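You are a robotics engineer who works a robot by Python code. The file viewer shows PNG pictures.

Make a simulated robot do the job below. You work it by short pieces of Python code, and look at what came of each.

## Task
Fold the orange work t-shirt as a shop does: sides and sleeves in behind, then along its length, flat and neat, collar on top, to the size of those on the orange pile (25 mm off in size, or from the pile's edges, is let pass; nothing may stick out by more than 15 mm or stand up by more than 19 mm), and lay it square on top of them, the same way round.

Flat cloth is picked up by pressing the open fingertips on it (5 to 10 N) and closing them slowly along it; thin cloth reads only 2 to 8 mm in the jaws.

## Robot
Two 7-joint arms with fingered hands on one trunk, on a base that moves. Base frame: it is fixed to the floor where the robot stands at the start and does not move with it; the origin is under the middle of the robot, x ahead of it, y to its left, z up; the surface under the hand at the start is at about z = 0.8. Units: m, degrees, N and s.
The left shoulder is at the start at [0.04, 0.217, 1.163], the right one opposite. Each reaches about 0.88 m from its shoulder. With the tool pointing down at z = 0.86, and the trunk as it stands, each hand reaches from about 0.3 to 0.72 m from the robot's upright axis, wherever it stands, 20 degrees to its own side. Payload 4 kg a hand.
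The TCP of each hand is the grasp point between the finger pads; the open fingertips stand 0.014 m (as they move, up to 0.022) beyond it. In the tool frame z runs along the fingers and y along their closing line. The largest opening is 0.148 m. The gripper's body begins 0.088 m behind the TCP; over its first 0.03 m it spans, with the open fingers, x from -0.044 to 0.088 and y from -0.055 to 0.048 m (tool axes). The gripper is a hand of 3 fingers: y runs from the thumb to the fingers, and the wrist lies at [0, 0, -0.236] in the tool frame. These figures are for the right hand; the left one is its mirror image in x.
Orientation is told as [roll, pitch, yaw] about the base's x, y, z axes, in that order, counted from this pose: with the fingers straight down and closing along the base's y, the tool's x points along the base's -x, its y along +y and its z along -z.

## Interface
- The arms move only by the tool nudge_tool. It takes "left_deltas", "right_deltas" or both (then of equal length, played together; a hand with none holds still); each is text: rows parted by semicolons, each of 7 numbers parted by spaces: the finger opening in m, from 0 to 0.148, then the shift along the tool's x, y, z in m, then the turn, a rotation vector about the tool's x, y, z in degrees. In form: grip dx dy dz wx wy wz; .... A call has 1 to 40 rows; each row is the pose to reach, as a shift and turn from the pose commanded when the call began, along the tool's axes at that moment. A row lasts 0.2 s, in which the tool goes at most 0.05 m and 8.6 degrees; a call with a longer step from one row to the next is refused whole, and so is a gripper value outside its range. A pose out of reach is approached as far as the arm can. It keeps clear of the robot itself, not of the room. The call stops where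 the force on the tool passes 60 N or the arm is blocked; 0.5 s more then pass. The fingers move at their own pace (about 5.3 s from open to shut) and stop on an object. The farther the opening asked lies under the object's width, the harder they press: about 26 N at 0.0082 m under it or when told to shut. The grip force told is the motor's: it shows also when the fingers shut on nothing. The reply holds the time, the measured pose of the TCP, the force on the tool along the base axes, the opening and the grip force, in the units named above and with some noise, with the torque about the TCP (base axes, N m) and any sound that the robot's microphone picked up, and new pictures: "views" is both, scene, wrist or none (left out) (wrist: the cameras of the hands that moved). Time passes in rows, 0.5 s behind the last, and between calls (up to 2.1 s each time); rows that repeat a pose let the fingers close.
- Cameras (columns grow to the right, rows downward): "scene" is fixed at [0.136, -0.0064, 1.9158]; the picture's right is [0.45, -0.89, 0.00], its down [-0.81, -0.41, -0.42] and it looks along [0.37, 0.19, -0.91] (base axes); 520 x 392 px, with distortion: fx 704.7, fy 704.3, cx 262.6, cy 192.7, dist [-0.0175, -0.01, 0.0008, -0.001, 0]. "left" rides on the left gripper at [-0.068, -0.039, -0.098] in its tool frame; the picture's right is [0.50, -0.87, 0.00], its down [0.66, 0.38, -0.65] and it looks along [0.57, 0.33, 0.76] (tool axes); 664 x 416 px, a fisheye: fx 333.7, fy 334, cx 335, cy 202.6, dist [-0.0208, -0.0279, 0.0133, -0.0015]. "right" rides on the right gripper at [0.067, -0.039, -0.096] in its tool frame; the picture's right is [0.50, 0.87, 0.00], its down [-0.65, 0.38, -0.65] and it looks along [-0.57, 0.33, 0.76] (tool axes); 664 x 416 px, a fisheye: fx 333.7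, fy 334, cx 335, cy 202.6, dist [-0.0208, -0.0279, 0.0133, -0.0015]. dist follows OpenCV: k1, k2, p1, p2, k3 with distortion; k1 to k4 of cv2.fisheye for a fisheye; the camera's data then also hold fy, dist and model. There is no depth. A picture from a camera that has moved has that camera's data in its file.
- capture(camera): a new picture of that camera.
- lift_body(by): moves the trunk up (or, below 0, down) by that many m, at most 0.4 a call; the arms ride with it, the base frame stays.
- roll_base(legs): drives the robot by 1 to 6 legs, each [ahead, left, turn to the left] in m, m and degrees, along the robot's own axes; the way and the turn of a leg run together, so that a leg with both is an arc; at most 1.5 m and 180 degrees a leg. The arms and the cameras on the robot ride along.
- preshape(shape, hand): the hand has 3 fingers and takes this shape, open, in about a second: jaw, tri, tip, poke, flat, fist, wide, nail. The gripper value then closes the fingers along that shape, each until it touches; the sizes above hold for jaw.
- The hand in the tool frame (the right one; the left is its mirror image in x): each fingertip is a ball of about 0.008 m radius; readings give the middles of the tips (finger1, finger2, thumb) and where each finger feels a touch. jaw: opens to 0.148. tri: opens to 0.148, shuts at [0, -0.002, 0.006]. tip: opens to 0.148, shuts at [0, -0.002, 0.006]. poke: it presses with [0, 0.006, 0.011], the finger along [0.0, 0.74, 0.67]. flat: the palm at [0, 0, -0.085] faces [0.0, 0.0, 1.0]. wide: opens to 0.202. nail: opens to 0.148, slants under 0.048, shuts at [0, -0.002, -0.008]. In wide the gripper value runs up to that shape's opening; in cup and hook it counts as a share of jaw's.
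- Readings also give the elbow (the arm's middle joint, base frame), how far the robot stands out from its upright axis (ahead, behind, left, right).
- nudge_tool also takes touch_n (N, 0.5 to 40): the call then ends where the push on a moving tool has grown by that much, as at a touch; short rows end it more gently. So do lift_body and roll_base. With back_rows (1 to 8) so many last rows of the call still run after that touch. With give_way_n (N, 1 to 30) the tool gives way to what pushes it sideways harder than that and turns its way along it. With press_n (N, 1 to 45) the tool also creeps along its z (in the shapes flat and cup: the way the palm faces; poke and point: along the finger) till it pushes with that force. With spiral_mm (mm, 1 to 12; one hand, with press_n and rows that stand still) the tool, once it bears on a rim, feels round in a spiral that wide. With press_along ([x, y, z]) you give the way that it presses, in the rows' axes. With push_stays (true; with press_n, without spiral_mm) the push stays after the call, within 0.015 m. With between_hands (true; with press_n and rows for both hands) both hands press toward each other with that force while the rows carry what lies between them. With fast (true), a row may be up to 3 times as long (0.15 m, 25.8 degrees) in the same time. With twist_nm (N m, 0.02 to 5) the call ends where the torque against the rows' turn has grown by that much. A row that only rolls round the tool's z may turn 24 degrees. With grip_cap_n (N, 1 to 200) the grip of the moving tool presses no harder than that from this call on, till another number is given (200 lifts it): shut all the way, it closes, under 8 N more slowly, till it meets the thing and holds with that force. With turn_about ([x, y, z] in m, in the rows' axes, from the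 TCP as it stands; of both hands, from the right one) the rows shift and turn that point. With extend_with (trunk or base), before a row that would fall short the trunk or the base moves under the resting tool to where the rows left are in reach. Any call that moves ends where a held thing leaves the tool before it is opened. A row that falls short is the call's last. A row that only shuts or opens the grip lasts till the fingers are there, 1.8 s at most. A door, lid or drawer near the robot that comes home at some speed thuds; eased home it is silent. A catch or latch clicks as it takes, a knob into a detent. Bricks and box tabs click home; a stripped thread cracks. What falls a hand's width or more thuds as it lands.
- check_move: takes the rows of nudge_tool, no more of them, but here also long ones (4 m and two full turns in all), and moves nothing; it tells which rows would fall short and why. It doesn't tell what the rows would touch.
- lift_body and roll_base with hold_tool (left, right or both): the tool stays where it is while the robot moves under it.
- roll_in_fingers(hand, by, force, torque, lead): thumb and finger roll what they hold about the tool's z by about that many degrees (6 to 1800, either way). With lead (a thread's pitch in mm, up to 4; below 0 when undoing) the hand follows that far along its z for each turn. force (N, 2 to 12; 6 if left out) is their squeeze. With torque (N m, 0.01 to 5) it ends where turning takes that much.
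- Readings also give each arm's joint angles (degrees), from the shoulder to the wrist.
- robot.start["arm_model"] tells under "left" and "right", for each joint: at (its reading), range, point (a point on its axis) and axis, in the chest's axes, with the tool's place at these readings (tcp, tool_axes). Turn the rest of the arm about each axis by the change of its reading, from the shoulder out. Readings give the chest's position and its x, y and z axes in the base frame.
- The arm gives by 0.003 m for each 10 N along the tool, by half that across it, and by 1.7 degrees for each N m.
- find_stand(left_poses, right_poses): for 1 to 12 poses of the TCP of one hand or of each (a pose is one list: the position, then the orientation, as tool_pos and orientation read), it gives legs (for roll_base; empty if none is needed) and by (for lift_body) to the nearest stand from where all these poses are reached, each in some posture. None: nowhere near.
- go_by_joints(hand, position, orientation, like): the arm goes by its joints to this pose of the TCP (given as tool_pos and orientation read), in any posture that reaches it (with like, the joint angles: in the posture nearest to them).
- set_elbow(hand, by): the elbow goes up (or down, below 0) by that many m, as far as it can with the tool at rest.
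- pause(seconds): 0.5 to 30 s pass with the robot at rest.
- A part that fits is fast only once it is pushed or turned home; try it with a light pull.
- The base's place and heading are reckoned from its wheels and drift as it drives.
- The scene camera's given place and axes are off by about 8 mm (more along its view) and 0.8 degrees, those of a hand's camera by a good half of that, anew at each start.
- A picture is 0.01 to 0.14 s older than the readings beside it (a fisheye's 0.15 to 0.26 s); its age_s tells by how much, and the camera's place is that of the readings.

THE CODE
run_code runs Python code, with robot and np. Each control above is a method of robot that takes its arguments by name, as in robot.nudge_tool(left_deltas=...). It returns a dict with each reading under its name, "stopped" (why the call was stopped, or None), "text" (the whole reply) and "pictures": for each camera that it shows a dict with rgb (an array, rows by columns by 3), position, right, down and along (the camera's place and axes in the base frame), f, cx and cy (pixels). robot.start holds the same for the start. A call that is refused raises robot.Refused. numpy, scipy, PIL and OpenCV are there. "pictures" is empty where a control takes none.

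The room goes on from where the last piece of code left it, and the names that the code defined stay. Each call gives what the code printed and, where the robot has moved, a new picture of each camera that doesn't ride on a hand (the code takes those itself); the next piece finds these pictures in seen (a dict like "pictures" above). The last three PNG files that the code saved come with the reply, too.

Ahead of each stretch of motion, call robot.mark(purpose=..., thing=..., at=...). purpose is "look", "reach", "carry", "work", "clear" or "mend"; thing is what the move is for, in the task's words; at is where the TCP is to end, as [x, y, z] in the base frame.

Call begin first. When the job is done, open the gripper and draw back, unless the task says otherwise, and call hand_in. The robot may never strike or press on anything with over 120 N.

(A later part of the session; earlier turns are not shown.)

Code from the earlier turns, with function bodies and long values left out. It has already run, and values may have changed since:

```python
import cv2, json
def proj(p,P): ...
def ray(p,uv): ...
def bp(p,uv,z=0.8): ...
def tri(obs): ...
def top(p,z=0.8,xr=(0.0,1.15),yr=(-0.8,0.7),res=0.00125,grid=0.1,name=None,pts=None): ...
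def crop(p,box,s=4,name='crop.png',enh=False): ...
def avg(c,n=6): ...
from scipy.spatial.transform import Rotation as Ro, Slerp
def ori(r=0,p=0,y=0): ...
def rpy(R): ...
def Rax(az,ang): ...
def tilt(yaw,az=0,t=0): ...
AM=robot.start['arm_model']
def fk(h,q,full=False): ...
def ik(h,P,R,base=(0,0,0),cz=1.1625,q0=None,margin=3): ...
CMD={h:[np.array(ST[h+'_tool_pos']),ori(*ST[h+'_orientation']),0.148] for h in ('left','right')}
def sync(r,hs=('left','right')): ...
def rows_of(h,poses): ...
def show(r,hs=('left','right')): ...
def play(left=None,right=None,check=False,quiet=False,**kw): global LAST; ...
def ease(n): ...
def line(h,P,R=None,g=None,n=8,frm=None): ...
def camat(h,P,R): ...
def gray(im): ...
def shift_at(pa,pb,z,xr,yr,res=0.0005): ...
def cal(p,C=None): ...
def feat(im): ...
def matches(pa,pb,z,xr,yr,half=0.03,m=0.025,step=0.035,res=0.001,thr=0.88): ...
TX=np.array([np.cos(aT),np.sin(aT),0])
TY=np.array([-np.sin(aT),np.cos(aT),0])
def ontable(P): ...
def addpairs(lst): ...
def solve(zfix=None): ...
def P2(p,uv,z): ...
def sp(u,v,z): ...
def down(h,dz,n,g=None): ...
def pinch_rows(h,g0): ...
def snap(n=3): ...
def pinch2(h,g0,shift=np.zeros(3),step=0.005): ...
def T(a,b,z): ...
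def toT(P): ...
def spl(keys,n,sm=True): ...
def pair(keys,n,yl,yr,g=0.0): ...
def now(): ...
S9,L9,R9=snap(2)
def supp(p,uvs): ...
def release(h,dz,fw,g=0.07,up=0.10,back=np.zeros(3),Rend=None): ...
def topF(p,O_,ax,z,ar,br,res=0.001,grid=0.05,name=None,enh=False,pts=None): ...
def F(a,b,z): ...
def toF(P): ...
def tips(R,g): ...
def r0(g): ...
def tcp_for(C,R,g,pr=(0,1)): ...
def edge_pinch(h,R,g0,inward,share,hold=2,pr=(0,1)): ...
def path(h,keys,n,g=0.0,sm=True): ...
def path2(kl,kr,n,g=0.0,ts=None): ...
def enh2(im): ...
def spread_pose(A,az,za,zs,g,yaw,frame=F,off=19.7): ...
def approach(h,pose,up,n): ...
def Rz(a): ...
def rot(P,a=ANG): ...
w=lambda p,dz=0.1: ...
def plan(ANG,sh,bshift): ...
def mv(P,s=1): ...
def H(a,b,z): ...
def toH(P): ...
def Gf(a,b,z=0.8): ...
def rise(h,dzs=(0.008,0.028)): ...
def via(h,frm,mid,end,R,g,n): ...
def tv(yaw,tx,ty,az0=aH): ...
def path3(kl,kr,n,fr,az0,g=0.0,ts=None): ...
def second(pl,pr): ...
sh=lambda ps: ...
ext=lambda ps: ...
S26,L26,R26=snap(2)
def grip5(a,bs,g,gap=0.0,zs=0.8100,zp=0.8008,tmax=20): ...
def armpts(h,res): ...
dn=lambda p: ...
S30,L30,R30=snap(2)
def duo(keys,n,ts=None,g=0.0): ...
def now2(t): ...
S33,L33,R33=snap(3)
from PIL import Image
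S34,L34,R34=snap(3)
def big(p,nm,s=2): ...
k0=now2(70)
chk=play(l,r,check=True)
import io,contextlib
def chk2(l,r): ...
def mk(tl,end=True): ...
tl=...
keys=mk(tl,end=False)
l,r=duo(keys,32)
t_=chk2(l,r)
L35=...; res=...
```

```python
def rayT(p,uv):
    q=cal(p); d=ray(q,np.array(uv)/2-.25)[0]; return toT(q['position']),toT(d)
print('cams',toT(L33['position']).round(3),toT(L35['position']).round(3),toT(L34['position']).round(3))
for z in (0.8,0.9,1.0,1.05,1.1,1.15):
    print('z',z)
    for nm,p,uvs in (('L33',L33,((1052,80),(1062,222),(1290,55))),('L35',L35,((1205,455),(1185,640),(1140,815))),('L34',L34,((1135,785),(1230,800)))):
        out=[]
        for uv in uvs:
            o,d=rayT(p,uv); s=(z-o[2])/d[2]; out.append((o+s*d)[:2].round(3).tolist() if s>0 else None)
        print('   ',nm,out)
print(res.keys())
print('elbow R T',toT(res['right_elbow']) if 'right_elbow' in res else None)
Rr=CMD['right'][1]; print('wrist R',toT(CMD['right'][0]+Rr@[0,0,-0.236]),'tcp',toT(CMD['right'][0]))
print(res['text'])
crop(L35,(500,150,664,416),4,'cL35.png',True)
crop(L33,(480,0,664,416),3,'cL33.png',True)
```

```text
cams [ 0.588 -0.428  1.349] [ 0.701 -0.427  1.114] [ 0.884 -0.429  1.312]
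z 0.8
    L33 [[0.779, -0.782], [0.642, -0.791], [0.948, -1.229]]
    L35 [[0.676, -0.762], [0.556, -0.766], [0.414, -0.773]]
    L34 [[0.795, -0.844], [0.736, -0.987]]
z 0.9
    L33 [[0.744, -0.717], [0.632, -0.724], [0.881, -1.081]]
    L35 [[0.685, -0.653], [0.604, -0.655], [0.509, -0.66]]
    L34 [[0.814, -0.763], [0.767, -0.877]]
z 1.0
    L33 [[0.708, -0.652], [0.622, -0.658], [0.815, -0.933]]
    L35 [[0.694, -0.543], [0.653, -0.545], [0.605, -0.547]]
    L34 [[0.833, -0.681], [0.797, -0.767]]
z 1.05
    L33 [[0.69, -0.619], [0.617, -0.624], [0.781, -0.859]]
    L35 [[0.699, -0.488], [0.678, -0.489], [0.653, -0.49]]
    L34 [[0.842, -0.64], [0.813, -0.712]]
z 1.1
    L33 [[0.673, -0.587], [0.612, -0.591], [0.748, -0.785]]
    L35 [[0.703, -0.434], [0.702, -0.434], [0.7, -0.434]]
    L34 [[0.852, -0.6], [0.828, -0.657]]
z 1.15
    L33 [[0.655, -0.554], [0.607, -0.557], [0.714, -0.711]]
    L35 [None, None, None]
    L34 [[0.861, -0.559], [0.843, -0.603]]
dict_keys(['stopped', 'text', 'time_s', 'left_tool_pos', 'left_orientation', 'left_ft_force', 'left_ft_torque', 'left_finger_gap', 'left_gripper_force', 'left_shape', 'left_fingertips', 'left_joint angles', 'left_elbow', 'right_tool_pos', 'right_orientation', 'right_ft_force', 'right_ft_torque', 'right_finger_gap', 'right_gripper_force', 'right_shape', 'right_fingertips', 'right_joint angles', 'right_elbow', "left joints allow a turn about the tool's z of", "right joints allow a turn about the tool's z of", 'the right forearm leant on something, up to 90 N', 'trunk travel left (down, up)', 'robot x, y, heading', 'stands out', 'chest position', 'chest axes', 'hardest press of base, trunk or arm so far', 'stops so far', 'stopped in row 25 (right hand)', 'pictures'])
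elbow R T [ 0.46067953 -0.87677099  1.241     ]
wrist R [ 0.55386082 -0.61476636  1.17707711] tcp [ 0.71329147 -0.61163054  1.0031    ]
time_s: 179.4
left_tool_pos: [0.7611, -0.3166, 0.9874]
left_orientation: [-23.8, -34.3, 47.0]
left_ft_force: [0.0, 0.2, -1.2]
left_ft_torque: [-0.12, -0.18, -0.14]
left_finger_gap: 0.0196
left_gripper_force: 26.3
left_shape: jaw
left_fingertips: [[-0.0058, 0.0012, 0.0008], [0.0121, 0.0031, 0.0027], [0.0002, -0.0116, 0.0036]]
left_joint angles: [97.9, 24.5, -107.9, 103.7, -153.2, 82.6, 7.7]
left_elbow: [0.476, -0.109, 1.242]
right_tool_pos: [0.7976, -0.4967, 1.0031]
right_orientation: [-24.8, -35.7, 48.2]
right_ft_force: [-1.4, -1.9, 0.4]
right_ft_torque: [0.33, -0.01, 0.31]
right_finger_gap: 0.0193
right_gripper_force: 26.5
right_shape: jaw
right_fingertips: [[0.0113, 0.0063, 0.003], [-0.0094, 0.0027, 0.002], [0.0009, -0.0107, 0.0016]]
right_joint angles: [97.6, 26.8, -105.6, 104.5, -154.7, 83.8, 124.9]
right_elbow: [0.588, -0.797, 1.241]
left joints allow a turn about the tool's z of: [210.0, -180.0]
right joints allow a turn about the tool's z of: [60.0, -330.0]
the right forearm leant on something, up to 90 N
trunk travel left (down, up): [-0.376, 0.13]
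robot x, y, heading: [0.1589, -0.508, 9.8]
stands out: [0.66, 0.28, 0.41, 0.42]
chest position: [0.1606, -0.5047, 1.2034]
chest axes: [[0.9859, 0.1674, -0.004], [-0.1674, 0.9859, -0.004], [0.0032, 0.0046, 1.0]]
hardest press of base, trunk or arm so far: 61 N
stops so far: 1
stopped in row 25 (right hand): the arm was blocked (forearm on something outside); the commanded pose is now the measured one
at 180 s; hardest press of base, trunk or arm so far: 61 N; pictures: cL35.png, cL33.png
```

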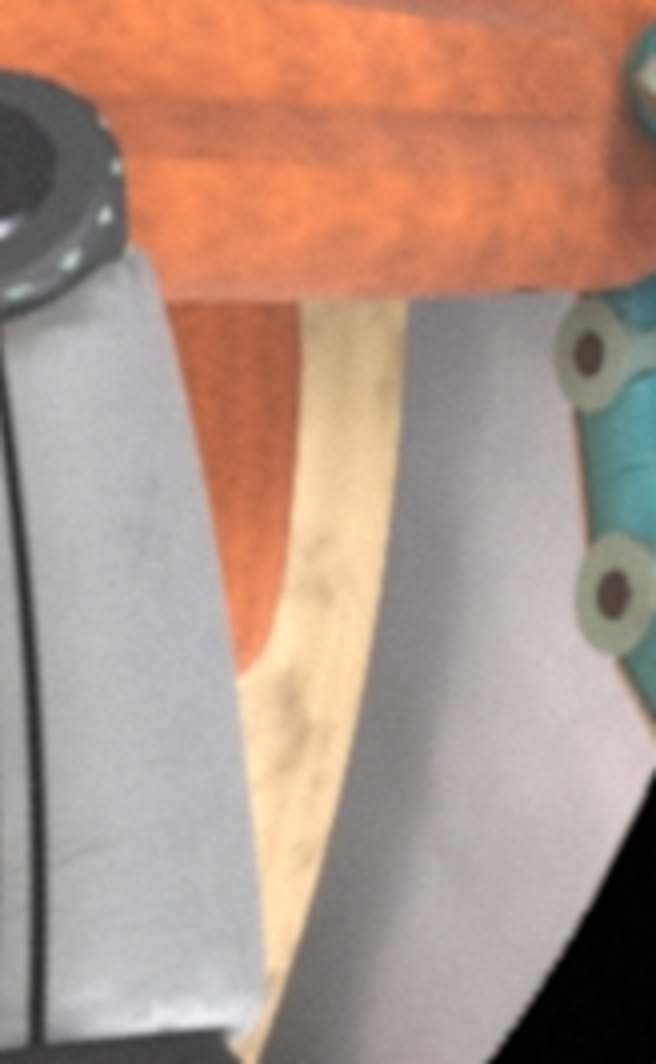

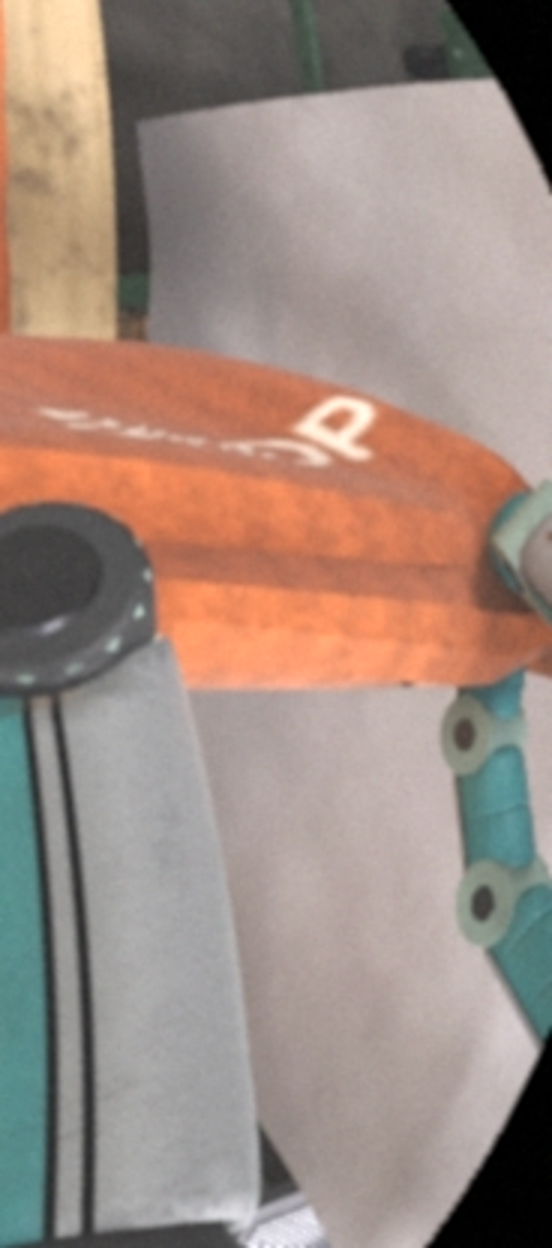

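```python
pics={k:v for k,v in list(globals().items()) if isinstance(v,dict) and 'rgb' in v and 'cam' in v and v['cam']!='scene' and k[0] in 'LR' and k[1:].isdigit()}
Q=T(0.5,-0.83,1.12)
for k,p in sorted(pics.items(),key=lambda kv:int(kv[0][1:])):
    d=Q-p['position']; ang=np.degrees(np.arccos(d@p['along']/np.linalg.norm(d)))
    uv=proj(p,Q)
    if ang<62 and 0<uv[0]<664 and 0<uv[1]<416: print(k,toT(p['position']).round(2),round(ang),np.round(uv))
def sideview(p,y,ar,zr,res=0.002):
    a=np.arange(ar[1],ar[0],-res); z=np.arange(zr[1],zr[0],-res); zz,aa=np.meshgrid(z,a,indexing='ij')
    P=aa[...,None]*TX+y*TY+zz[...,None]*np.array([0,0,1.])
    q=cal(p); uv=proj(q,P).astype(np.float32); im=cv2.remap(p['rgb'],uv[...,0],uv[...,1],cv2.INTER_CUBIC)
    d=P-q['position']; im[(d@q['along'])/np.linalg.norm(d,axis=-1)<0.4]=0
    for x in np.arange(np.ceil(ar[0]*10)/10,ar[1],0.1):
        c=int((ar[1]-x)/res); cv2.line(im,(c,0),(c,im.shape[0]),(0,200,200),1); cv2.putText(im,f'{x:.1f}',(c+2,12),0,0.4,(255,255,0),1)
    for x in np.arange(np.ceil(zr[0]*10)/10,zr[1],0.1):
        c=int((zr[1]-x)/res); cv2.line(im,(0,c),(im.shape[1],c),(0,200,200),1); cv2.putText(im,f'{x:.1f}',(2,c-2),0,0.4,(255,255,0),1)
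    return im
Image.fromarray(np.hstack([sideview(p,-0.83,(0.1,1.0),(0.5,1.4)) for p in (L33,L34,L35)])).save('side.png')
```

```text
L9 [0.27 0.4  1.46] 35 [394. 395.]
L26 [ 0.67 -0.19  0.94] 38 [442. 394.]
L30 [ 0.46 -0.04  1.3 ] 37 [366. 411.]
L32 [ 0.59 -0.43  1.35] 59 [661. 239.]
L33 [ 0.59 -0.43  1.35] 59 [661. 239.]
at 180 s; hardest press of base, trunk or arm so far: 61 N; pictures: side.png
```

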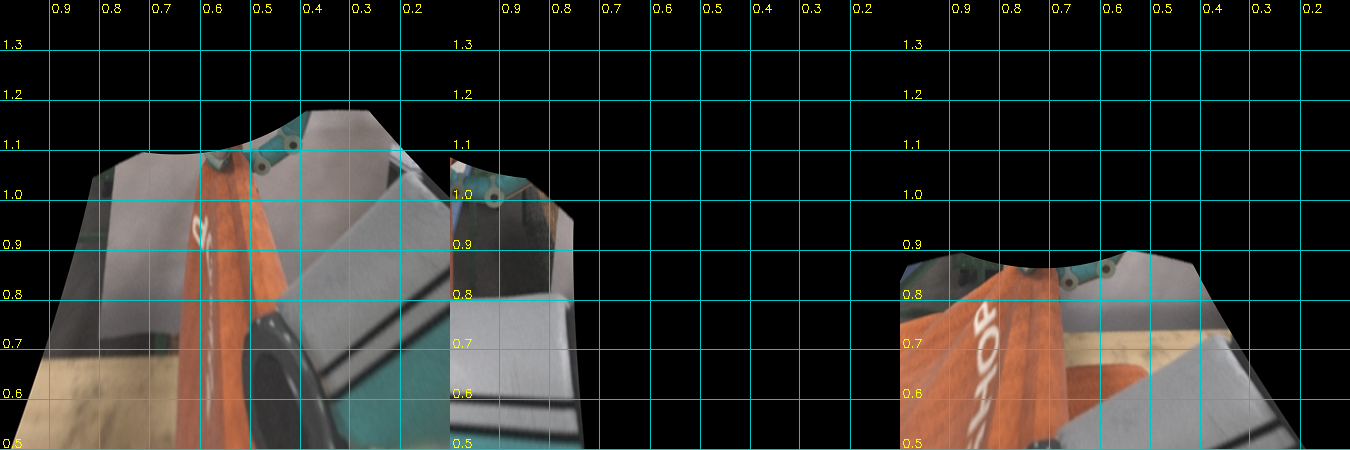

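```python
big(L9,'oL9'); big(L26,'oL26'); big(L30,'oL30')
```

```text
at 180 s; hardest press of base, trunk or arm so far: 61 N; pictures: oL9.png, oL26.png, oL30.png
```

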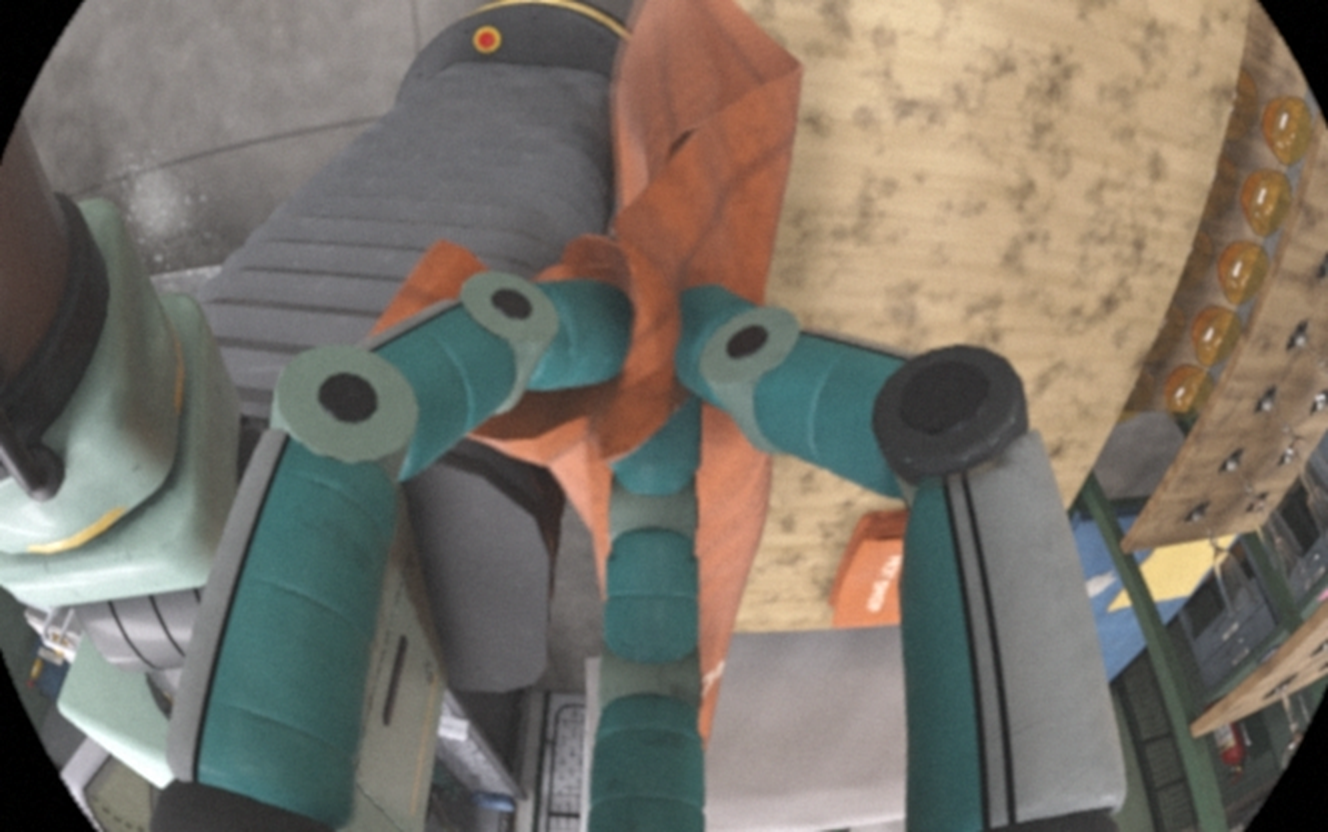

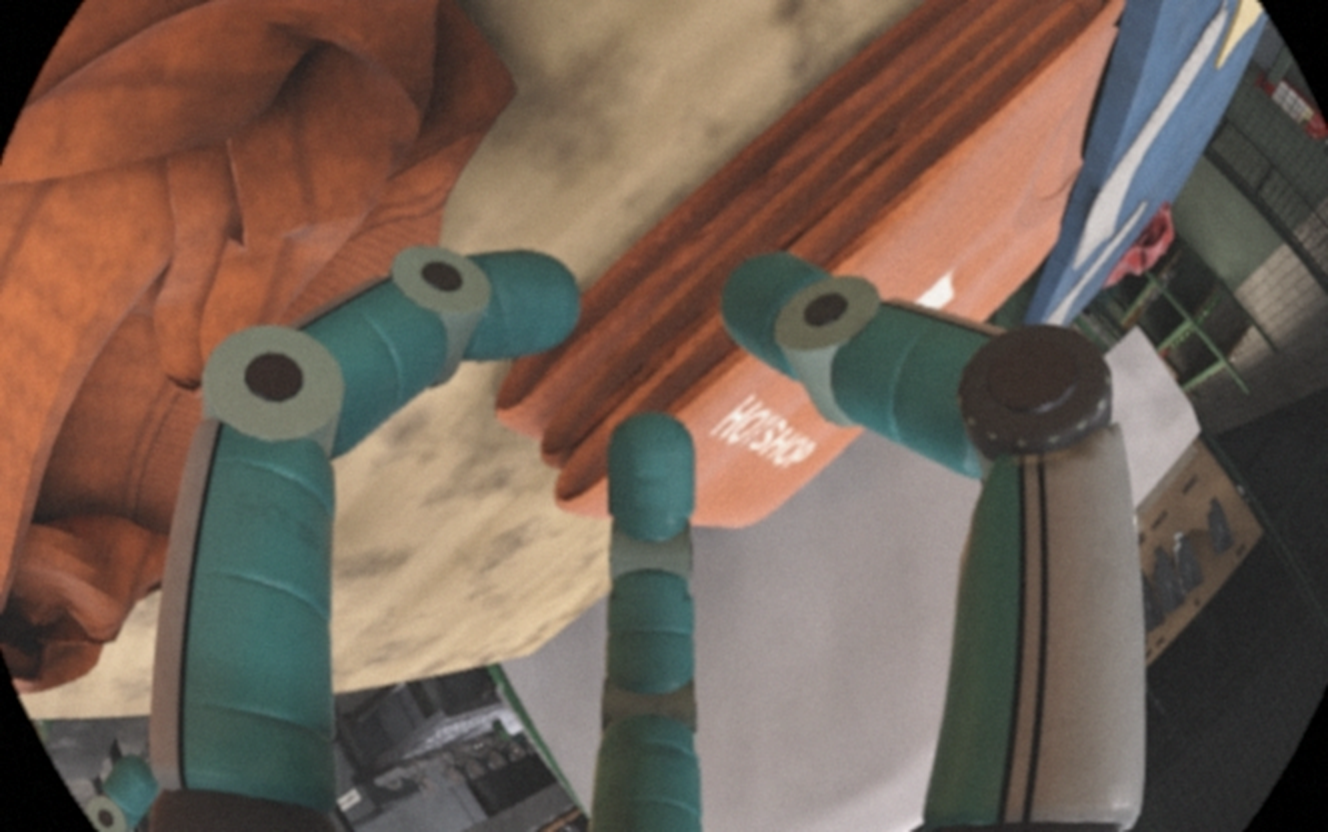

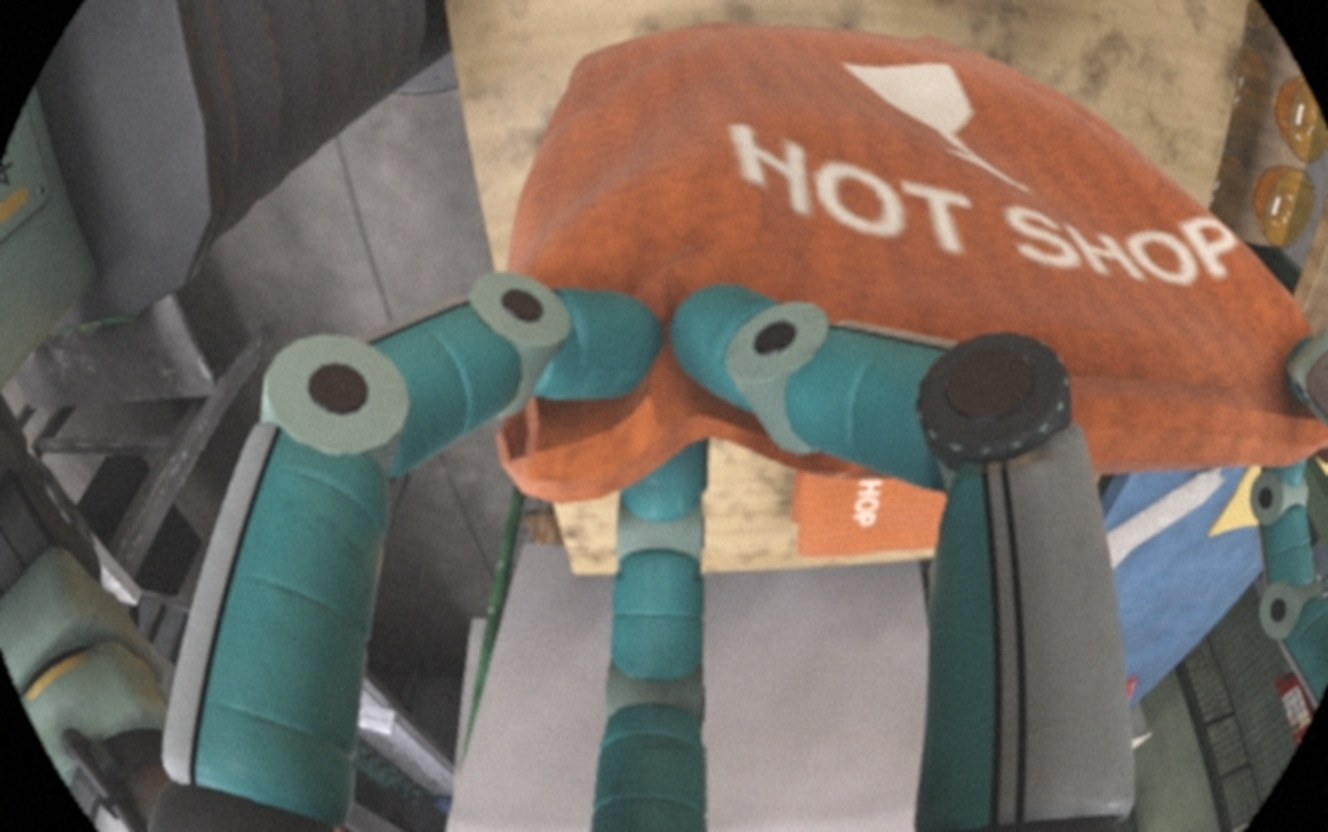

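```python
from scipy.optimize import least_squares
def fit_edge(obs):
    R_=[rayT(p,uv) for p,uv in obs]
    def f(x):
        P0=np.array([x[0],x[1],1.0]); D=np.array([x[2],x[3],1.0]); out=[]
        for o,d in R_:
            n=np.cross(D,d); n/=np.linalg.norm(n); out.append((P0-o)@n)
        return out
    s=least_squares(f,[0.5,-0.85,0,0]); return s.x.round(3),np.round(s.fun,4)
print('far',fit_edge([(L30,(921,565)),(L30,(915,825)),(L33,(1052,80)),(L33,(1290,53)),(L34,(1135,785)),(L34,(1228,800)),(L9,(900,640))][:6]))
print('near',fit_edge([(L30,(522,547)),(L30,(447,828)),(L33,(1135,790)),(L33,(1171,830)),(L26,(501,665)),(L26,(584,828))]))
print(robot.start['arm_model']['right'])
crop(L34,(540,340,664,416),8,'c1.png',True); crop(L33,(520,330,664,416),8,'c2.png',True)
```

```text
far (array([ 0.762, -0.837, -0.177,  0.026]), array([ 0.003 ,  0.0168,  0.0014, -0.0201,  0.0017, -0.0031]))
near (array([ 0.164, -0.878, -0.082,  0.051]), array([ 0.0005, -0.0009,  0.0051, -0.0064, -0.0033,  0.0049]))
{'at': [104.24, 18.3, -83.91, 99.5, -116.21, 120.85, 131.6], 'range': [[-66.0, 170.0], [-23.0, 147.0], [-147.0, 147.0], [2.0, 144.0], [-164.0, 164.0], [-164.0, 164.0], [-172.0, 172.0]], 'point': [[0.0351, -0.1479, 0.0008], [0.0351, -0.2181, 0.0007], [0.1359, -0.2525, 0.0267], [0.3792, -0.3044, 0.0927], [0.4185, -0.2217, 0.1131], [0.4412, -0.0361, 0.1397], [0.4415, -0.0358, 0.0847]], 'axis': [[0.0, -1.0, -0.0013], [0.2501, 0.0012, -0.9682], [0.9193, -0.3142, 0.237], [-0.2809, -0.102, 0.9543], [0.1201, 0.9828, 0.1404], [-0.5722, 0.6502, -0.4998], [0.0055, 0.0055, -1.0]], 'slides': [False, False, False, False, False, False, False], 'tcp': [0.4425, -0.0348, -0.096], 'tool_axes': [[-1.0, -0.0001, -0.0055], [-0.0001, 1.0, 0.0055], [0.0055, 0.0055, -1.0]]}
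at 180 s; hardest press of base, trunk or arm so far: 61 N; pictures: c1.png, c2.png
```

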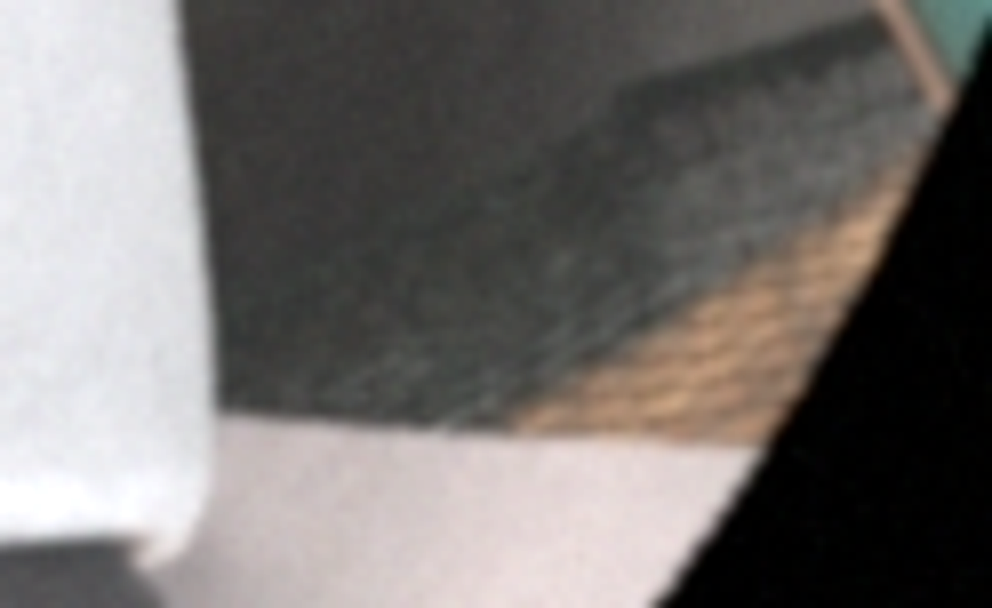

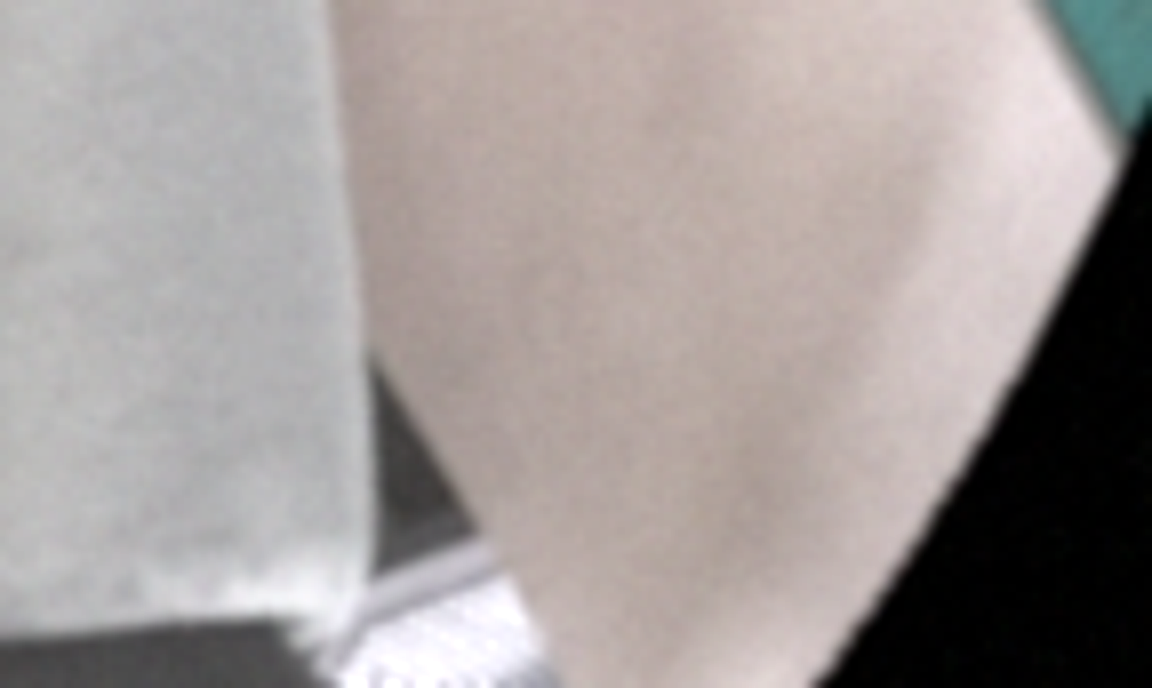

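```python
def chestT(base,cz):
    Rb=Rz(base[2]); return np.array([base[0],base[1],cz])+Rb@np.array([0.005,0.0015,0]),Rb
def jac(h,q):
    p0,r0_=fk(h,q); J=np.zeros((6,7))
    for i in range(7):
        dq=np.array(q,float); dq[i]+=0.01; p,r_=fk(h,dq)
        J[:3,i]=(p-p0)/0.01; J[3:,i]=Ro.from_matrix(r_@r0_.T).as_rotvec()/0.01
    return p0,r0_,J
def track(h,q,seq,W=np.ones(7)):
    "seq: (P,R,base,cz); least joint motion"
    q=np.array(q,float); out=[]
    for P,R,base,cz in seq:
        c,Rb=chestT(base,cz); Pl=Rb.T@(np.array(P)-c); Rl=Rb.T@R
        for it in range(4):
            p,r_,J=jac(h,q); e=np.r_[Pl-p,Ro.from_matrix(Rl@r_.T).as_rotvec()]
            q=q+W*(np.linalg.pinv(J*W,rcond=1e-6)@e)
        p,r_,pts=fk(h,q,True)
        out.append((q.copy(),np.array([toT(c+Rb@x) for x in pts]),np.linalg.norm(Pl-p)))
    return out
B0=(0.159,-0.508,9.8)
l,r=duo(keys,32)
for h,ps,q0_,n,qe in (('left',l,[99.4,6.0,-94.0,42.3,-149.2,50.5,-13.8],25,res['left_joint angles']),('right',r,[98.1,8.2,-89.9,43.8,-151.3,51.3,103.4],24,res['right_joint angles'])):
    seq=[(P,R,B0,1.2044) for P,R,g_ in ps[:n-2]]+[(CMD[h][0],CMD[h][1],B0,1.2044)]
    o=track(h,q0_,seq); print(h,o[-1][0].round(1),'\n  real',qe,'elbow model',o[-1][1][3].round(3),'real',toT(res[h+'_elbow']).round(3))
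    c,Rb=chestT(B0,1.2044); print('  pts',np.array([toT(c+Rb@x) for x in fk(h,qe,True)[2]]).round(3).tolist())
```

```text
left [  95.4   25.1 -105.5  103.2 -154.5   83.7    5.5] 
  real [97.9, 24.5, -107.9, 103.7, -153.2, 82.6, 7.7] elbow model [ 0.456 -0.174  1.231] real [ 0.454 -0.18   1.242]
  pts [[0.118, -0.379, 1.206], [0.116, -0.309, 1.206], [0.214, -0.262, 1.22], [0.456, -0.177, 1.245], [0.505, -0.254, 1.223], [0.548, -0.43, 1.172], [0.584, -0.43, 1.13]]
right [  94.5   27.  -102.   103.9 -157.    86.9  121.5] 
  real [97.6, 26.8, -105.6, 104.5, -154.7, 83.8, 124.9] elbow model [ 0.465 -0.875  1.226] real [ 0.461 -0.877  1.241]
  pts [[0.123, -0.672, 1.205], [0.125, -0.742, 1.205], [0.222, -0.79, 1.218], [0.464, -0.874, 1.243], [0.512, -0.796, 1.225], [0.553, -0.617, 1.181], [0.59, -0.616, 1.141]]
at 180 s; hardest press of base, trunk or arm so far: 61 N; pictures: none, as the robot has not moved
```

```python
QN={h:res[h+'_joint angles'] for h in ('left','right')}
kn=now2(44); print(np.round(kn,4))
def base_seq(leg,n=8):
    a,b,t=leg; out=[]; x,y,hd=B0
    for i in range(n):
        hm=hd+t/n/2; d=Rz(hm)@[a/n,b/n,0]; x+=d[0]; y+=d[1]; hd+=t/n; out.append((x,y,hd))
    return out
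def clear(pts):
    seg=np.vstack([np.linspace(pts[i],pts[i+1],6) for i in (1,2,3,4)])
    dy=np.maximum(seg[:,1]+0.85,0); dz=np.maximum(seg[:,2]-1.19,0); dx=np.maximum(0.13-seg[:,0],0)
    return np.sqrt(dy**2+dz**2+dx**2).min()
def sim(leg,tl=45,verbose=False,q0=None):
    bs=base_seq(leg); out={}
    ks=[kn,[0.675,-0.522,0.950,9.6,0.187,44],[0.635,-0.523,0.897,9.6,0.187,tl],[0.607,-0.523,0.872,9.6,0.187,tl],[0.55,-0.523,0.91,9.6,0.187,tl]]
    l,r=duo(ks,10)
    for h,ps in (('left',l),('right',r)):
        seq=[(CMD[h][0],CMD[h][1],b_,1.2044) for b_ in bs]+[(P,R,bs[-1],1.2044) for P,R,g_ in ps]
        o=track(h,(q0 or QN)[h],seq); rg=np.array(AM[h]['range']); Q_=np.array([x[0] for x in o])
        mg=np.minimum(Q_-rg[:,0],rg[:,1]-Q_); out[h]=(o,mg.min(0))
    o=out['right'][0]
    print(leg,'base T',toT(np.array([*bs[-1][:2],0]))[:2].round(2),'clear',[round(clear(x[1]),3) for x in o[:8:2]],round(min(clear(x[1]) for x in o[7:]),3),
      'elbow z',[round(x[1][3][2],3) for x in o[:4]],'marg L',out['left'][1].round(0).tolist(),'R',out['right'][1].round(0).tolist(), 'err',round(max(x[2] for h in out for x in out[h][0]),4))
    return out
for leg in ((-0.13,0.08,0),(-0.12,0.15,0),(-0.10,0.2,-10),(-0.12,0.2,-15),(-0.12,0.25,-20),(-0.14,0.22,-20),(-0.10,0.30,-25),(-0.14,0.28,-28)):
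    sim(leg,42)
```

```text
[ 0.7089 -0.5199  0.9952 11.4567  0.1838 44.    ]
(-0.13, 0.08, 0) base T [-0.05 -0.45] clear [np.float64(0.043), np.float64(0.04), np.float64(0.04), np.float64(0.054)] 0.0 elbow z [np.float64(1.237), np.float64(1.234), np.float64(1.231), np.float64(1.228)] marg L [74.0, 26.0, 34.0, 45.0, 0.0, 78.0, 153.0] R [73.0, 48.0, 39.0, 33.0, -3.0, 83.0, 43.0] err 0.0
(-0.12, 0.15, 0) base T [-0.04 -0.38] clear [np.float64(0.043), np.float64(0.041), np.float64(0.046), np.float64(0.069)] 0.0 elbow z [np.float64(1.237), np.float64(1.234), np.float64(1.231), np.float64(1.228)] marg L [74.0, 15.0, 34.0, 42.0, 3.0, 76.0, 152.0] R [73.0, 51.0, 41.0, 31.0, -2.0, 83.0, 48.0] err 0.0
(-0.1, 0.2, -10) base T [-0.01 -0.32] clear [np.float64(0.043), np.float64(0.041), np.float64(0.054), np.float64(0.089)] 0.023 elbow z [np.float64(1.237), np.float64(1.233), np.float64(1.23), np.float64(1.226)] marg L [73.0, 25.0, 32.0, 45.0, 0.0, 65.0, 144.0] R [73.0, 51.0, 42.0, 33.0, 2.0, 84.0, 50.0] err 0.0
(-0.12, 0.2, -15) base T [-0.02 -0.31] clear [np.float64(0.043), np.float64(0.041), np.float64(0.064), np.float64(0.111)] 0.039 elbow z [np.float64(1.236), np.float64(1.232), np.float64(1.227), np.float64(1.223)] marg L [73.0, 30.0, 32.0, 44.0, -0.0, 64.0, 143.0] R [74.0, 42.0, 42.0, 40.0, 7.0, 85.0, 51.0] err 0.0
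(-0.12, 0.25, -20) base T [ 0.   -0.26] clear [np.float64(0.042), np.float64(0.044), np.float64(0.08), np.float64(0.141)] 0.072 elbow z [np.float64(1.235), np.float64(1.231), np.float64(1.226), np.float64(1.221)] marg L [73.0, 28.0, 32.0, 44.0, 1.0, 61.0, 141.0] R [74.0, 40.0, 42.0, 44.0, 12.0, 85.0, 51.0] err 0.0
(-0.14, 0.22, -20) base T [-0.02 -0.29] clear [np.float64(0.042), np.float64(0.043), np.float64(0.081), np.float64(0.148)] 0.067 elbow z [np.float64(1.235), np.float64(1.23), np.float64(1.225), np.float64(1.22)] marg L [73.0, 32.0, 32.0, 45.0, 1.0, 64.0, 143.0] R [74.0, 33.0, 42.0, 42.0, 12.0, 85.0, 52.0] err 0.0
(-0.1, 0.3, -25) base T [ 0.04 -0.21] clear [np.float64(0.042), np.float64(0.046), np.float64(0.088), np.float64(0.155)] 0.099 elbow z [np.float64(1.235), np.float64(1.23), np.float64(1.226), np.float64(1.222)] marg L [73.0, 24.0, 31.0, 44.0, 1.0, 55.0, 137.0] R [74.0, 42.0, 42.0, 43.0, 12.0, 86.0, 52.0] err 0.0
(-0.14, 0.28, -28) base T [ 0.01 -0.22] clear [np.float64(0.041), np.float64(0.05), np.float64(0.105), np.float64(0.187)] 0.114 elbow z [np.float64(1.234), np.float64(1.228), np.float64(1.223), np.float64(1.217)] marg L [73.0, 31.0, 31.0, 44.0, 1.0, 58.0, 139.0] R [74.0, 26.0, 42.0, 30.0, 13.0, 86.0, 52.0] err 0.0
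at 180 s; hardest press of base, trunk or arm so far: 61 N; pictures: none, as the robot has not moved
```

```python
def swivel(h,q,dz):
    q=np.array(q,float); P,R_,pts=fk(h,q,True); z0=pts[3][2]
    for it in range(400):
        p,r_,J=jac(h,q); n=np.linalg.svd(J)[2][-1]
        if (fk(h,q+n*0.5,True)[2][3][2]-fk(h,q,True)[2][3][2])*dz<0: n=-n
        q=q+n*0.7+np.linalg.pinv(J)@np.r_[P-p,Ro.from_matrix(R_@r_.T).as_rotvec()]
        if abs(fk(h,q,True)[2][3][2]-z0)>=abs(dz): break
    return q
c_,Rb_=chestT(B0,1.2044)
for dz in (0.03,0.06,0.09,0.12,0.14):
    q=swivel('right',QN['right'],dz); pts=np.array([toT(c_+Rb_@x) for x in fk('right',q,True)[2]])
    print(dz,q.round(0),pts[3].round(3),round(clear(pts),3))
    for leg in ((0,0,0),(-0.12,0.25,-20)):
        o=sim(leg,38,q0={'left':QN['left'],'right':q}); print('      end elbow',o['right'][0][-3][1][3].round(3),o['right'][0][-3][0].round(0))
```

```text
0.03 [ 103.   25. -114.  105. -150.   77.  132.] [ 0.463 -0.864  1.274] 0.066
(0, 0, 0) base T [ 0.08 -0.53] clear [np.float64(0.065), np.float64(0.065), np.float64(0.065), np.float64(0.065)] 0.005 elbow z [np.float64(1.272), np.float64(1.272), np.float64(1.272), np.float64(1.272)] marg L [73.0, 46.0, 29.0, 13.0, -11.0, 62.0, 145.0] R [67.0, 46.0, 23.0, 12.0, -9.0, 66.0, 19.0] err 0.0
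      end elbow [ 0.472 -0.859  1.202] [  92.   24. -124.  124. -173.   91.  151.]
(-0.12, 0.25, -20) base T [ 0.   -0.26] clear [np.float64(0.07), np.float64(0.073), np.float64(0.097), np.float64(0.149)] 0.084 elbow z [np.float64(1.266), np.float64(1.26), np.float64(1.255), np.float64(1.249)] marg L [73.0, 29.0, 34.0, 44.0, 5.0, 63.0, 144.0] R [68.0, 40.0, 33.0, 44.0, 17.0, 92.0, 44.0] err 0.0
      end elbow [ 0.218 -0.747  1.181] [  88.   32. -114.   88. -138.   45.  107.]
0.06 [ 109.   22. -122.  105. -146.   70.  140.] [ 0.461 -0.85   1.303] 0.082
(0, 0, 0) base T [ 0.08 -0.53] clear [np.float64(0.082), np.float64(0.082), np.float64(0.082), np.float64(0.082)] 0.032 elbow z [np.float64(1.301), np.float64(1.301), np.float64(1.301), np.float64(1.301)] marg L [73.0, 46.0, 29.0, 13.0, -11.0, 62.0, 145.0] R [62.0, 43.0, 17.0, 12.0, -7.0, 72.0, 11.0] err 0.0
      end elbow [ 0.477 -0.84   1.23 ] [  97.   20. -130.  124. -170.   86.  159.]
(-0.12, 0.25, -20) base T [ 0.   -0.26] clear [np.float64(0.092), np.float64(0.103), np.float64(0.121), np.float64(0.163)] 0.101 elbow z [np.float64(1.295), np.float64(1.288), np.float64(1.282), np.float64(1.276)] marg L [73.0, 29.0, 34.0, 44.0, 5.0, 63.0, 144.0] R [63.0, 38.0, 23.0, 44.0, 21.0, 99.0, 37.0] err 0.0
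      end elbow [ 0.229 -0.738  1.207] [  93.   30. -123.   88. -137.   39.  116.]
0.09 [ 114.   19. -131.  105. -142.   62.  148.] [ 0.456 -0.83   1.333] 0.095
(0, 0, 0) base T [ 0.08 -0.53] clear [np.float64(0.095), np.float64(0.095), np.float64(0.095), np.float64(0.095)] 0.066 elbow z [np.float64(1.33), np.float64(1.33), np.float64(1.33), np.float64(1.33)] marg L [73.0, 46.0, 29.0, 13.0, -11.0, 62.0, 145.0] R [56.0, 38.0, 10.0, 12.0, -4.0, 78.0, 2.0] err 0.0
      end elbow [ 0.48  -0.816  1.258] [ 102.   16. -137.  124. -168.   80.  168.]
(-0.12, 0.25, -20) base T [ 0.   -0.26] clear [np.float64(0.112), np.float64(0.135), np.float64(0.152), np.float64(0.181)] 0.128 elbow z [np.float64(1.324), np.float64(1.318), np.float64(1.311), np.float64(1.304)] marg L [73.0, 29.0, 34.0, 44.0, 5.0, 63.0, 144.0] R [57.0, 37.0, 12.0, 44.0, 24.0, 107.0, 29.0] err 0.0
      end elbow [ 0.242 -0.723  1.234] [  98.   26. -134.   88. -136.   32.  127.]
0.12 [ 120.   13. -140.  105. -139.   53.  158.] [ 0.45  -0.801  1.364] 0.105
(0, 0, 0) base T [ 0.08 -0.53] clear [np.float64(0.105), np.float64(0.105), np.float64(0.105), np.float64(0.105)] 0.098 elbow z [np.float64(1.361), np.float64(1.361), np.float64(1.361), np.float64(1.361)] marg L [73.0, 46.0, 29.0, 13.0, -11.0, 62.0, 145.0] R [51.0, 33.0, 3.0, 12.0, -3.0, 85.0, -8.0] err 0.0
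      end elbow [ 0.48  -0.786  1.284] [ 106.   11. -144.  124. -167.   74.  178.]
(-0.12, 0.25, -20) base T [ 0.   -0.26] clear [np.float64(0.127), np.float64(0.166), np.float64(0.187), np.float64(0.2)] 0.151 elbow z [np.float64(1.354), np.float64(1.348), np.float64(1.341), np.float64(1.333)] marg L [73.0, 29.0, 34.0, 44.0, 5.0, 63.0, 144.0] R [52.0, 35.0, -5.0, 44.0, 21.0, 116.0, 19.0] err 0.0
      end elbow [ 0.254 -0.704  1.257] [ 102.   22. -143.   88. -139.   25.  140.]
0.14 [ 123.    9. -147.  105. -138.   46.  166.] [ 0.443 -0.776  1.383] 0.108
(0, 0, 0) base T [ 0.08 -0.53] clear [np.float64(0.109), np.float64(0.109), np.float64(0.109), np.float64(0.109)] 0.107 elbow z [np.float64(1.38), np.float64(1.38), np.float64(1.38), np.float64(1.38)] marg L [73.0, 46.0, 29.0, 13.0, -11.0, 62.0, 145.0] R [48.0, 29.0, -1.0, 12.0, -3.0, 89.0, -15.0] err 0.0
      end elbow [ 0.478 -0.763  1.3  ] [ 109.    7. -148.  124. -167.   70.  185.]
(-0.12, 0.25, -20) base T [ 0.   -0.26] clear [np.float64(0.135), np.float64(0.184), np.float64(0.215), np.float64(0.213)] 0.15 elbow z [np.float64(1.374), np.float64(1.367), np.float64(1.36), np.float64(1.354)] marg L [73.0, 29.0, 34.0, 44.0, 5.0, 63.0, 144.0] R [49.0, 22.0, -26.0, 44.0, 21.0, 123.0, 10.0] err 0.0005
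      end elbow [ 0.253 -0.705  1.256] [ 102.   22. -142.   88. -139.   25.  140.]
at 180 s; hardest press of base, trunk or arm so far: 61 N; pictures: none, as the robot has not moved
```

```python
mid=[float(x) for x in (CMD['left'][0]+CMD['right'][0])/2]
robot.mark(purpose='mend',thing='right arm away from the rail beside the table, t-shirt held still',at=[float(x) for x in CMD['right'][0]])
r1=robot.set_elbow(hand='right',by=0.05); show(r1)
e=toT(r1['right_elbow']); print('elbow T',e.round(3))
if not r1['stopped'] and e[2]>1.27:
    r2=robot.roll_base(legs=[[-0.11,0.26,-22]],hold_tool='both'); show(r2); sync(r2); res=r2
    print('elbow T',toT(r2['right_elbow']).round(3), toT(r2['left_elbow']).round(3))
S36,L36,R36=snap(3); big(L36,'L36'); big(R36,'R36')
```

```text
t 181.6 stopped None
left [0.7634, -0.3194, 0.9886] [-23.7, -34.5, 46.9] F [0.1, 0.2, -1.3] gap 0.0196 gf 25.9 q [98.0, 24.7, -107.9, 103.8, -153.2, 82.6, 7.6]
   tips [[-0.0058, 0.0012, 0.0008], [0.0121, 0.0031, 0.0027], [0.0002, -0.0116, 0.0036]] elbow [0.476, -0.108, 1.243]
right [0.7987, -0.5013, 0.9991] [-24.3, -35.5, 47.7] F [-1.1, -1.8, 0.6] gap 0.0193 gf 26.3 q [107.1, 23.0, -119.9, 104.4, -147.0, 72.1, 137.5]
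   tips [[0.0113, 0.0063, 0.003], [-0.0094, 0.0027, 0.002], [0.0009, -0.0107, 0.0016]] elbow [0.5831, -0.778, 1.293]
base [0.159, -0.5082, 9.8] chest [0.1632, -0.5096, 1.2039]
   the right forearm leant on something, up to 39 N 
   hardest press of base, trunk or arm so far 61 N
   stops so far 1
elbow T [ 0.459 -0.857  1.293]
t 188.4 stopped None
left [0.7672, -0.321, 0.9888] [-23.6, -34.5, 47.1] F [0.6, -0.2, -0.8] gap 0.0196 gf 26.1 q [95.8, 10.0, -107.6, 74.0, -148.7, 89.2, 8.6]
   tips [[-0.0058, 0.0012, 0.0008], [0.0121, 0.0031, 0.0027], [0.0002, -0.0116, 0.0036]] elbow [0.504, -0.093, 1.234]
right [0.8043, -0.5033, 0.999] [-24.0, -35.5, 47.8] F [-1.9, 0.2, 0.1] gap 0.0193 gf 25.6 q [95.4, 16.6, -109.4, 57.3, -104.9, 44.4, 74.6]
   tips [[0.0113, 0.0063, 0.003], [-0.0094, 0.0027, 0.002], [0.0009, -0.0107, 0.0016]] elbow [0.385, -0.625, 1.229]
base [0.055, -0.2537, -11.8] chest [0.064, -0.2569, 1.205]
   hardest press of base, trunk or arm so far 61 N
   stops so far 1
elbow T [ 0.286 -0.676  1.229] [ 0.484 -0.168  1.234]
at 189 s; hardest press of base, trunk or arm so far: 61 N; pictures: scene, L36.png, R36.png
```

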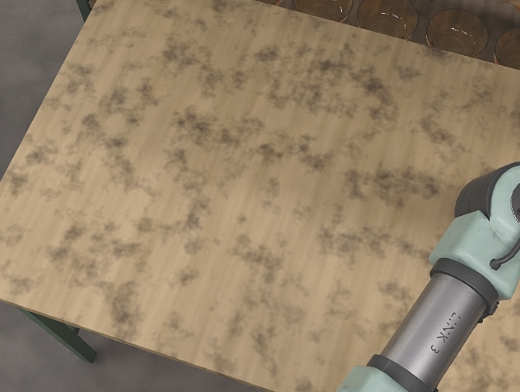

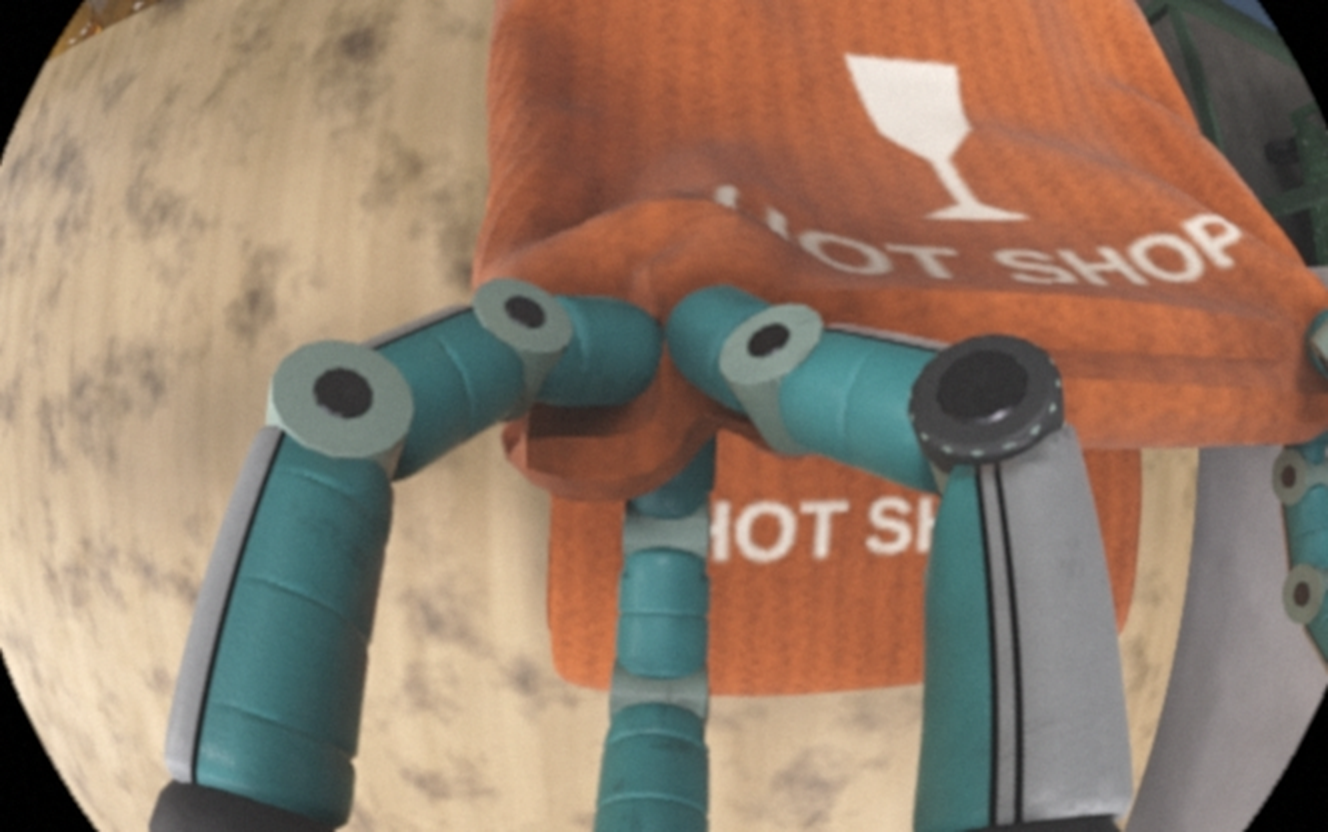

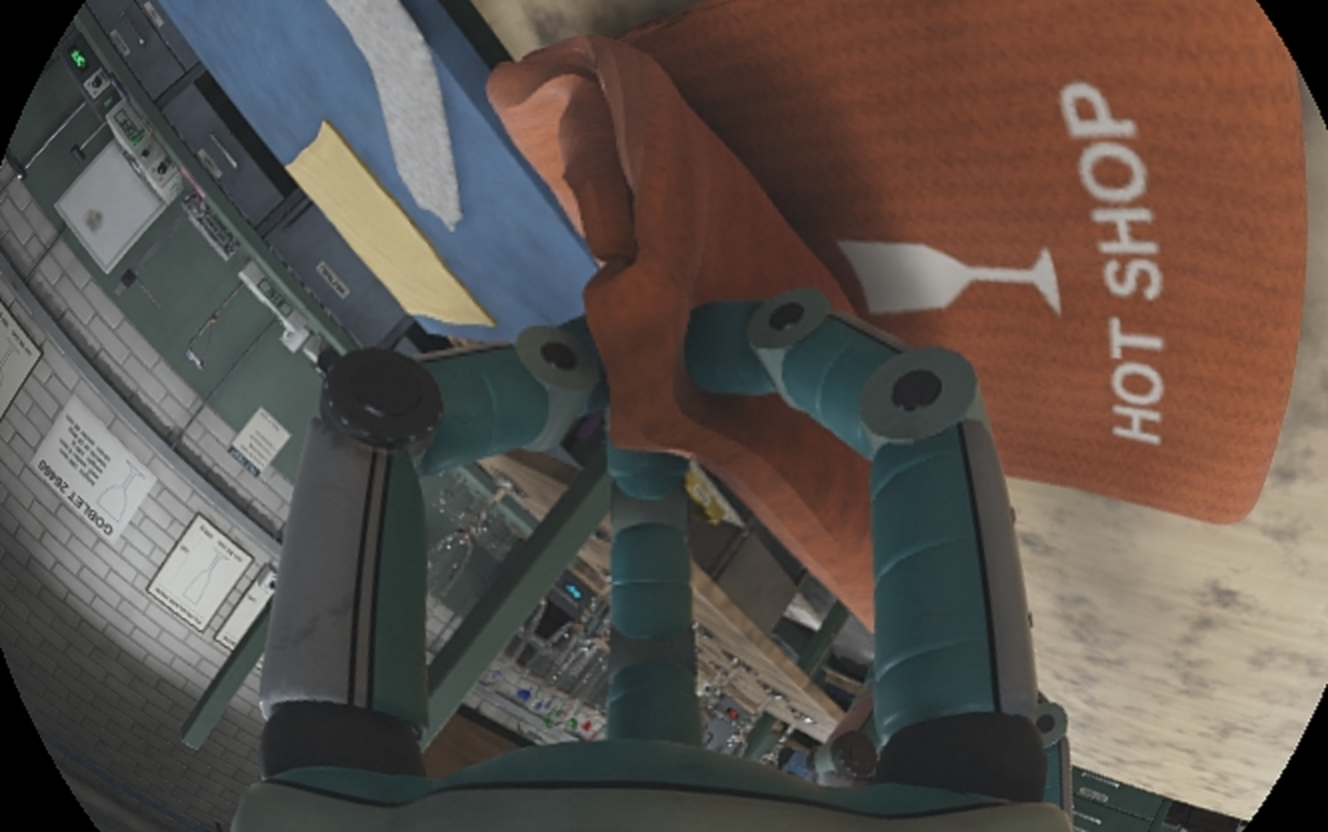

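```python
a_=topF(L36,(0,0),8.7,0.848,(0.54,0.96),(-0.72,-0.34),0.0006,0.05)
b_=topF(R36,(0,0),8.7,0.848,(0.54,0.96),(-0.72,-0.34),0.0006,0.05)
Image.fromarray(np.hstack([a_,b_])).save('t36.png')
for uvL,uvR in (((771,530),(1138,390)),((832,503),(1112,345)),((560,675),(1240,520))):
    X,e=tri([(cal(L36),np.array(uvL)/2-.25),(cal(R36),np.array(uvR)/2-.25)]); print(toT(X).round(4),e)
print(np.round(now2(44),4))
crop(R36,(220,0,400,160),6,'cR36.png',True)
```

```text
[ 0.6585 -0.4759  0.8528] [array([-0.3,  1. ]), array([-0.8, -0.5])]
[ 0.6695 -0.4997  0.853 ] [array([-0.2,  0.6]), array([-0.5, -0.2])]
[ 0.5951 -0.3934  0.8497] [array([-0. ,  0.2]), array([-0.1, -0.1])]
[ 0.7144 -0.5263  0.9939 11.5032  0.186  44.    ]
at 189 s; hardest press of base, trunk or arm so far: 61 N; pictures: t36.png, cR36.png
```

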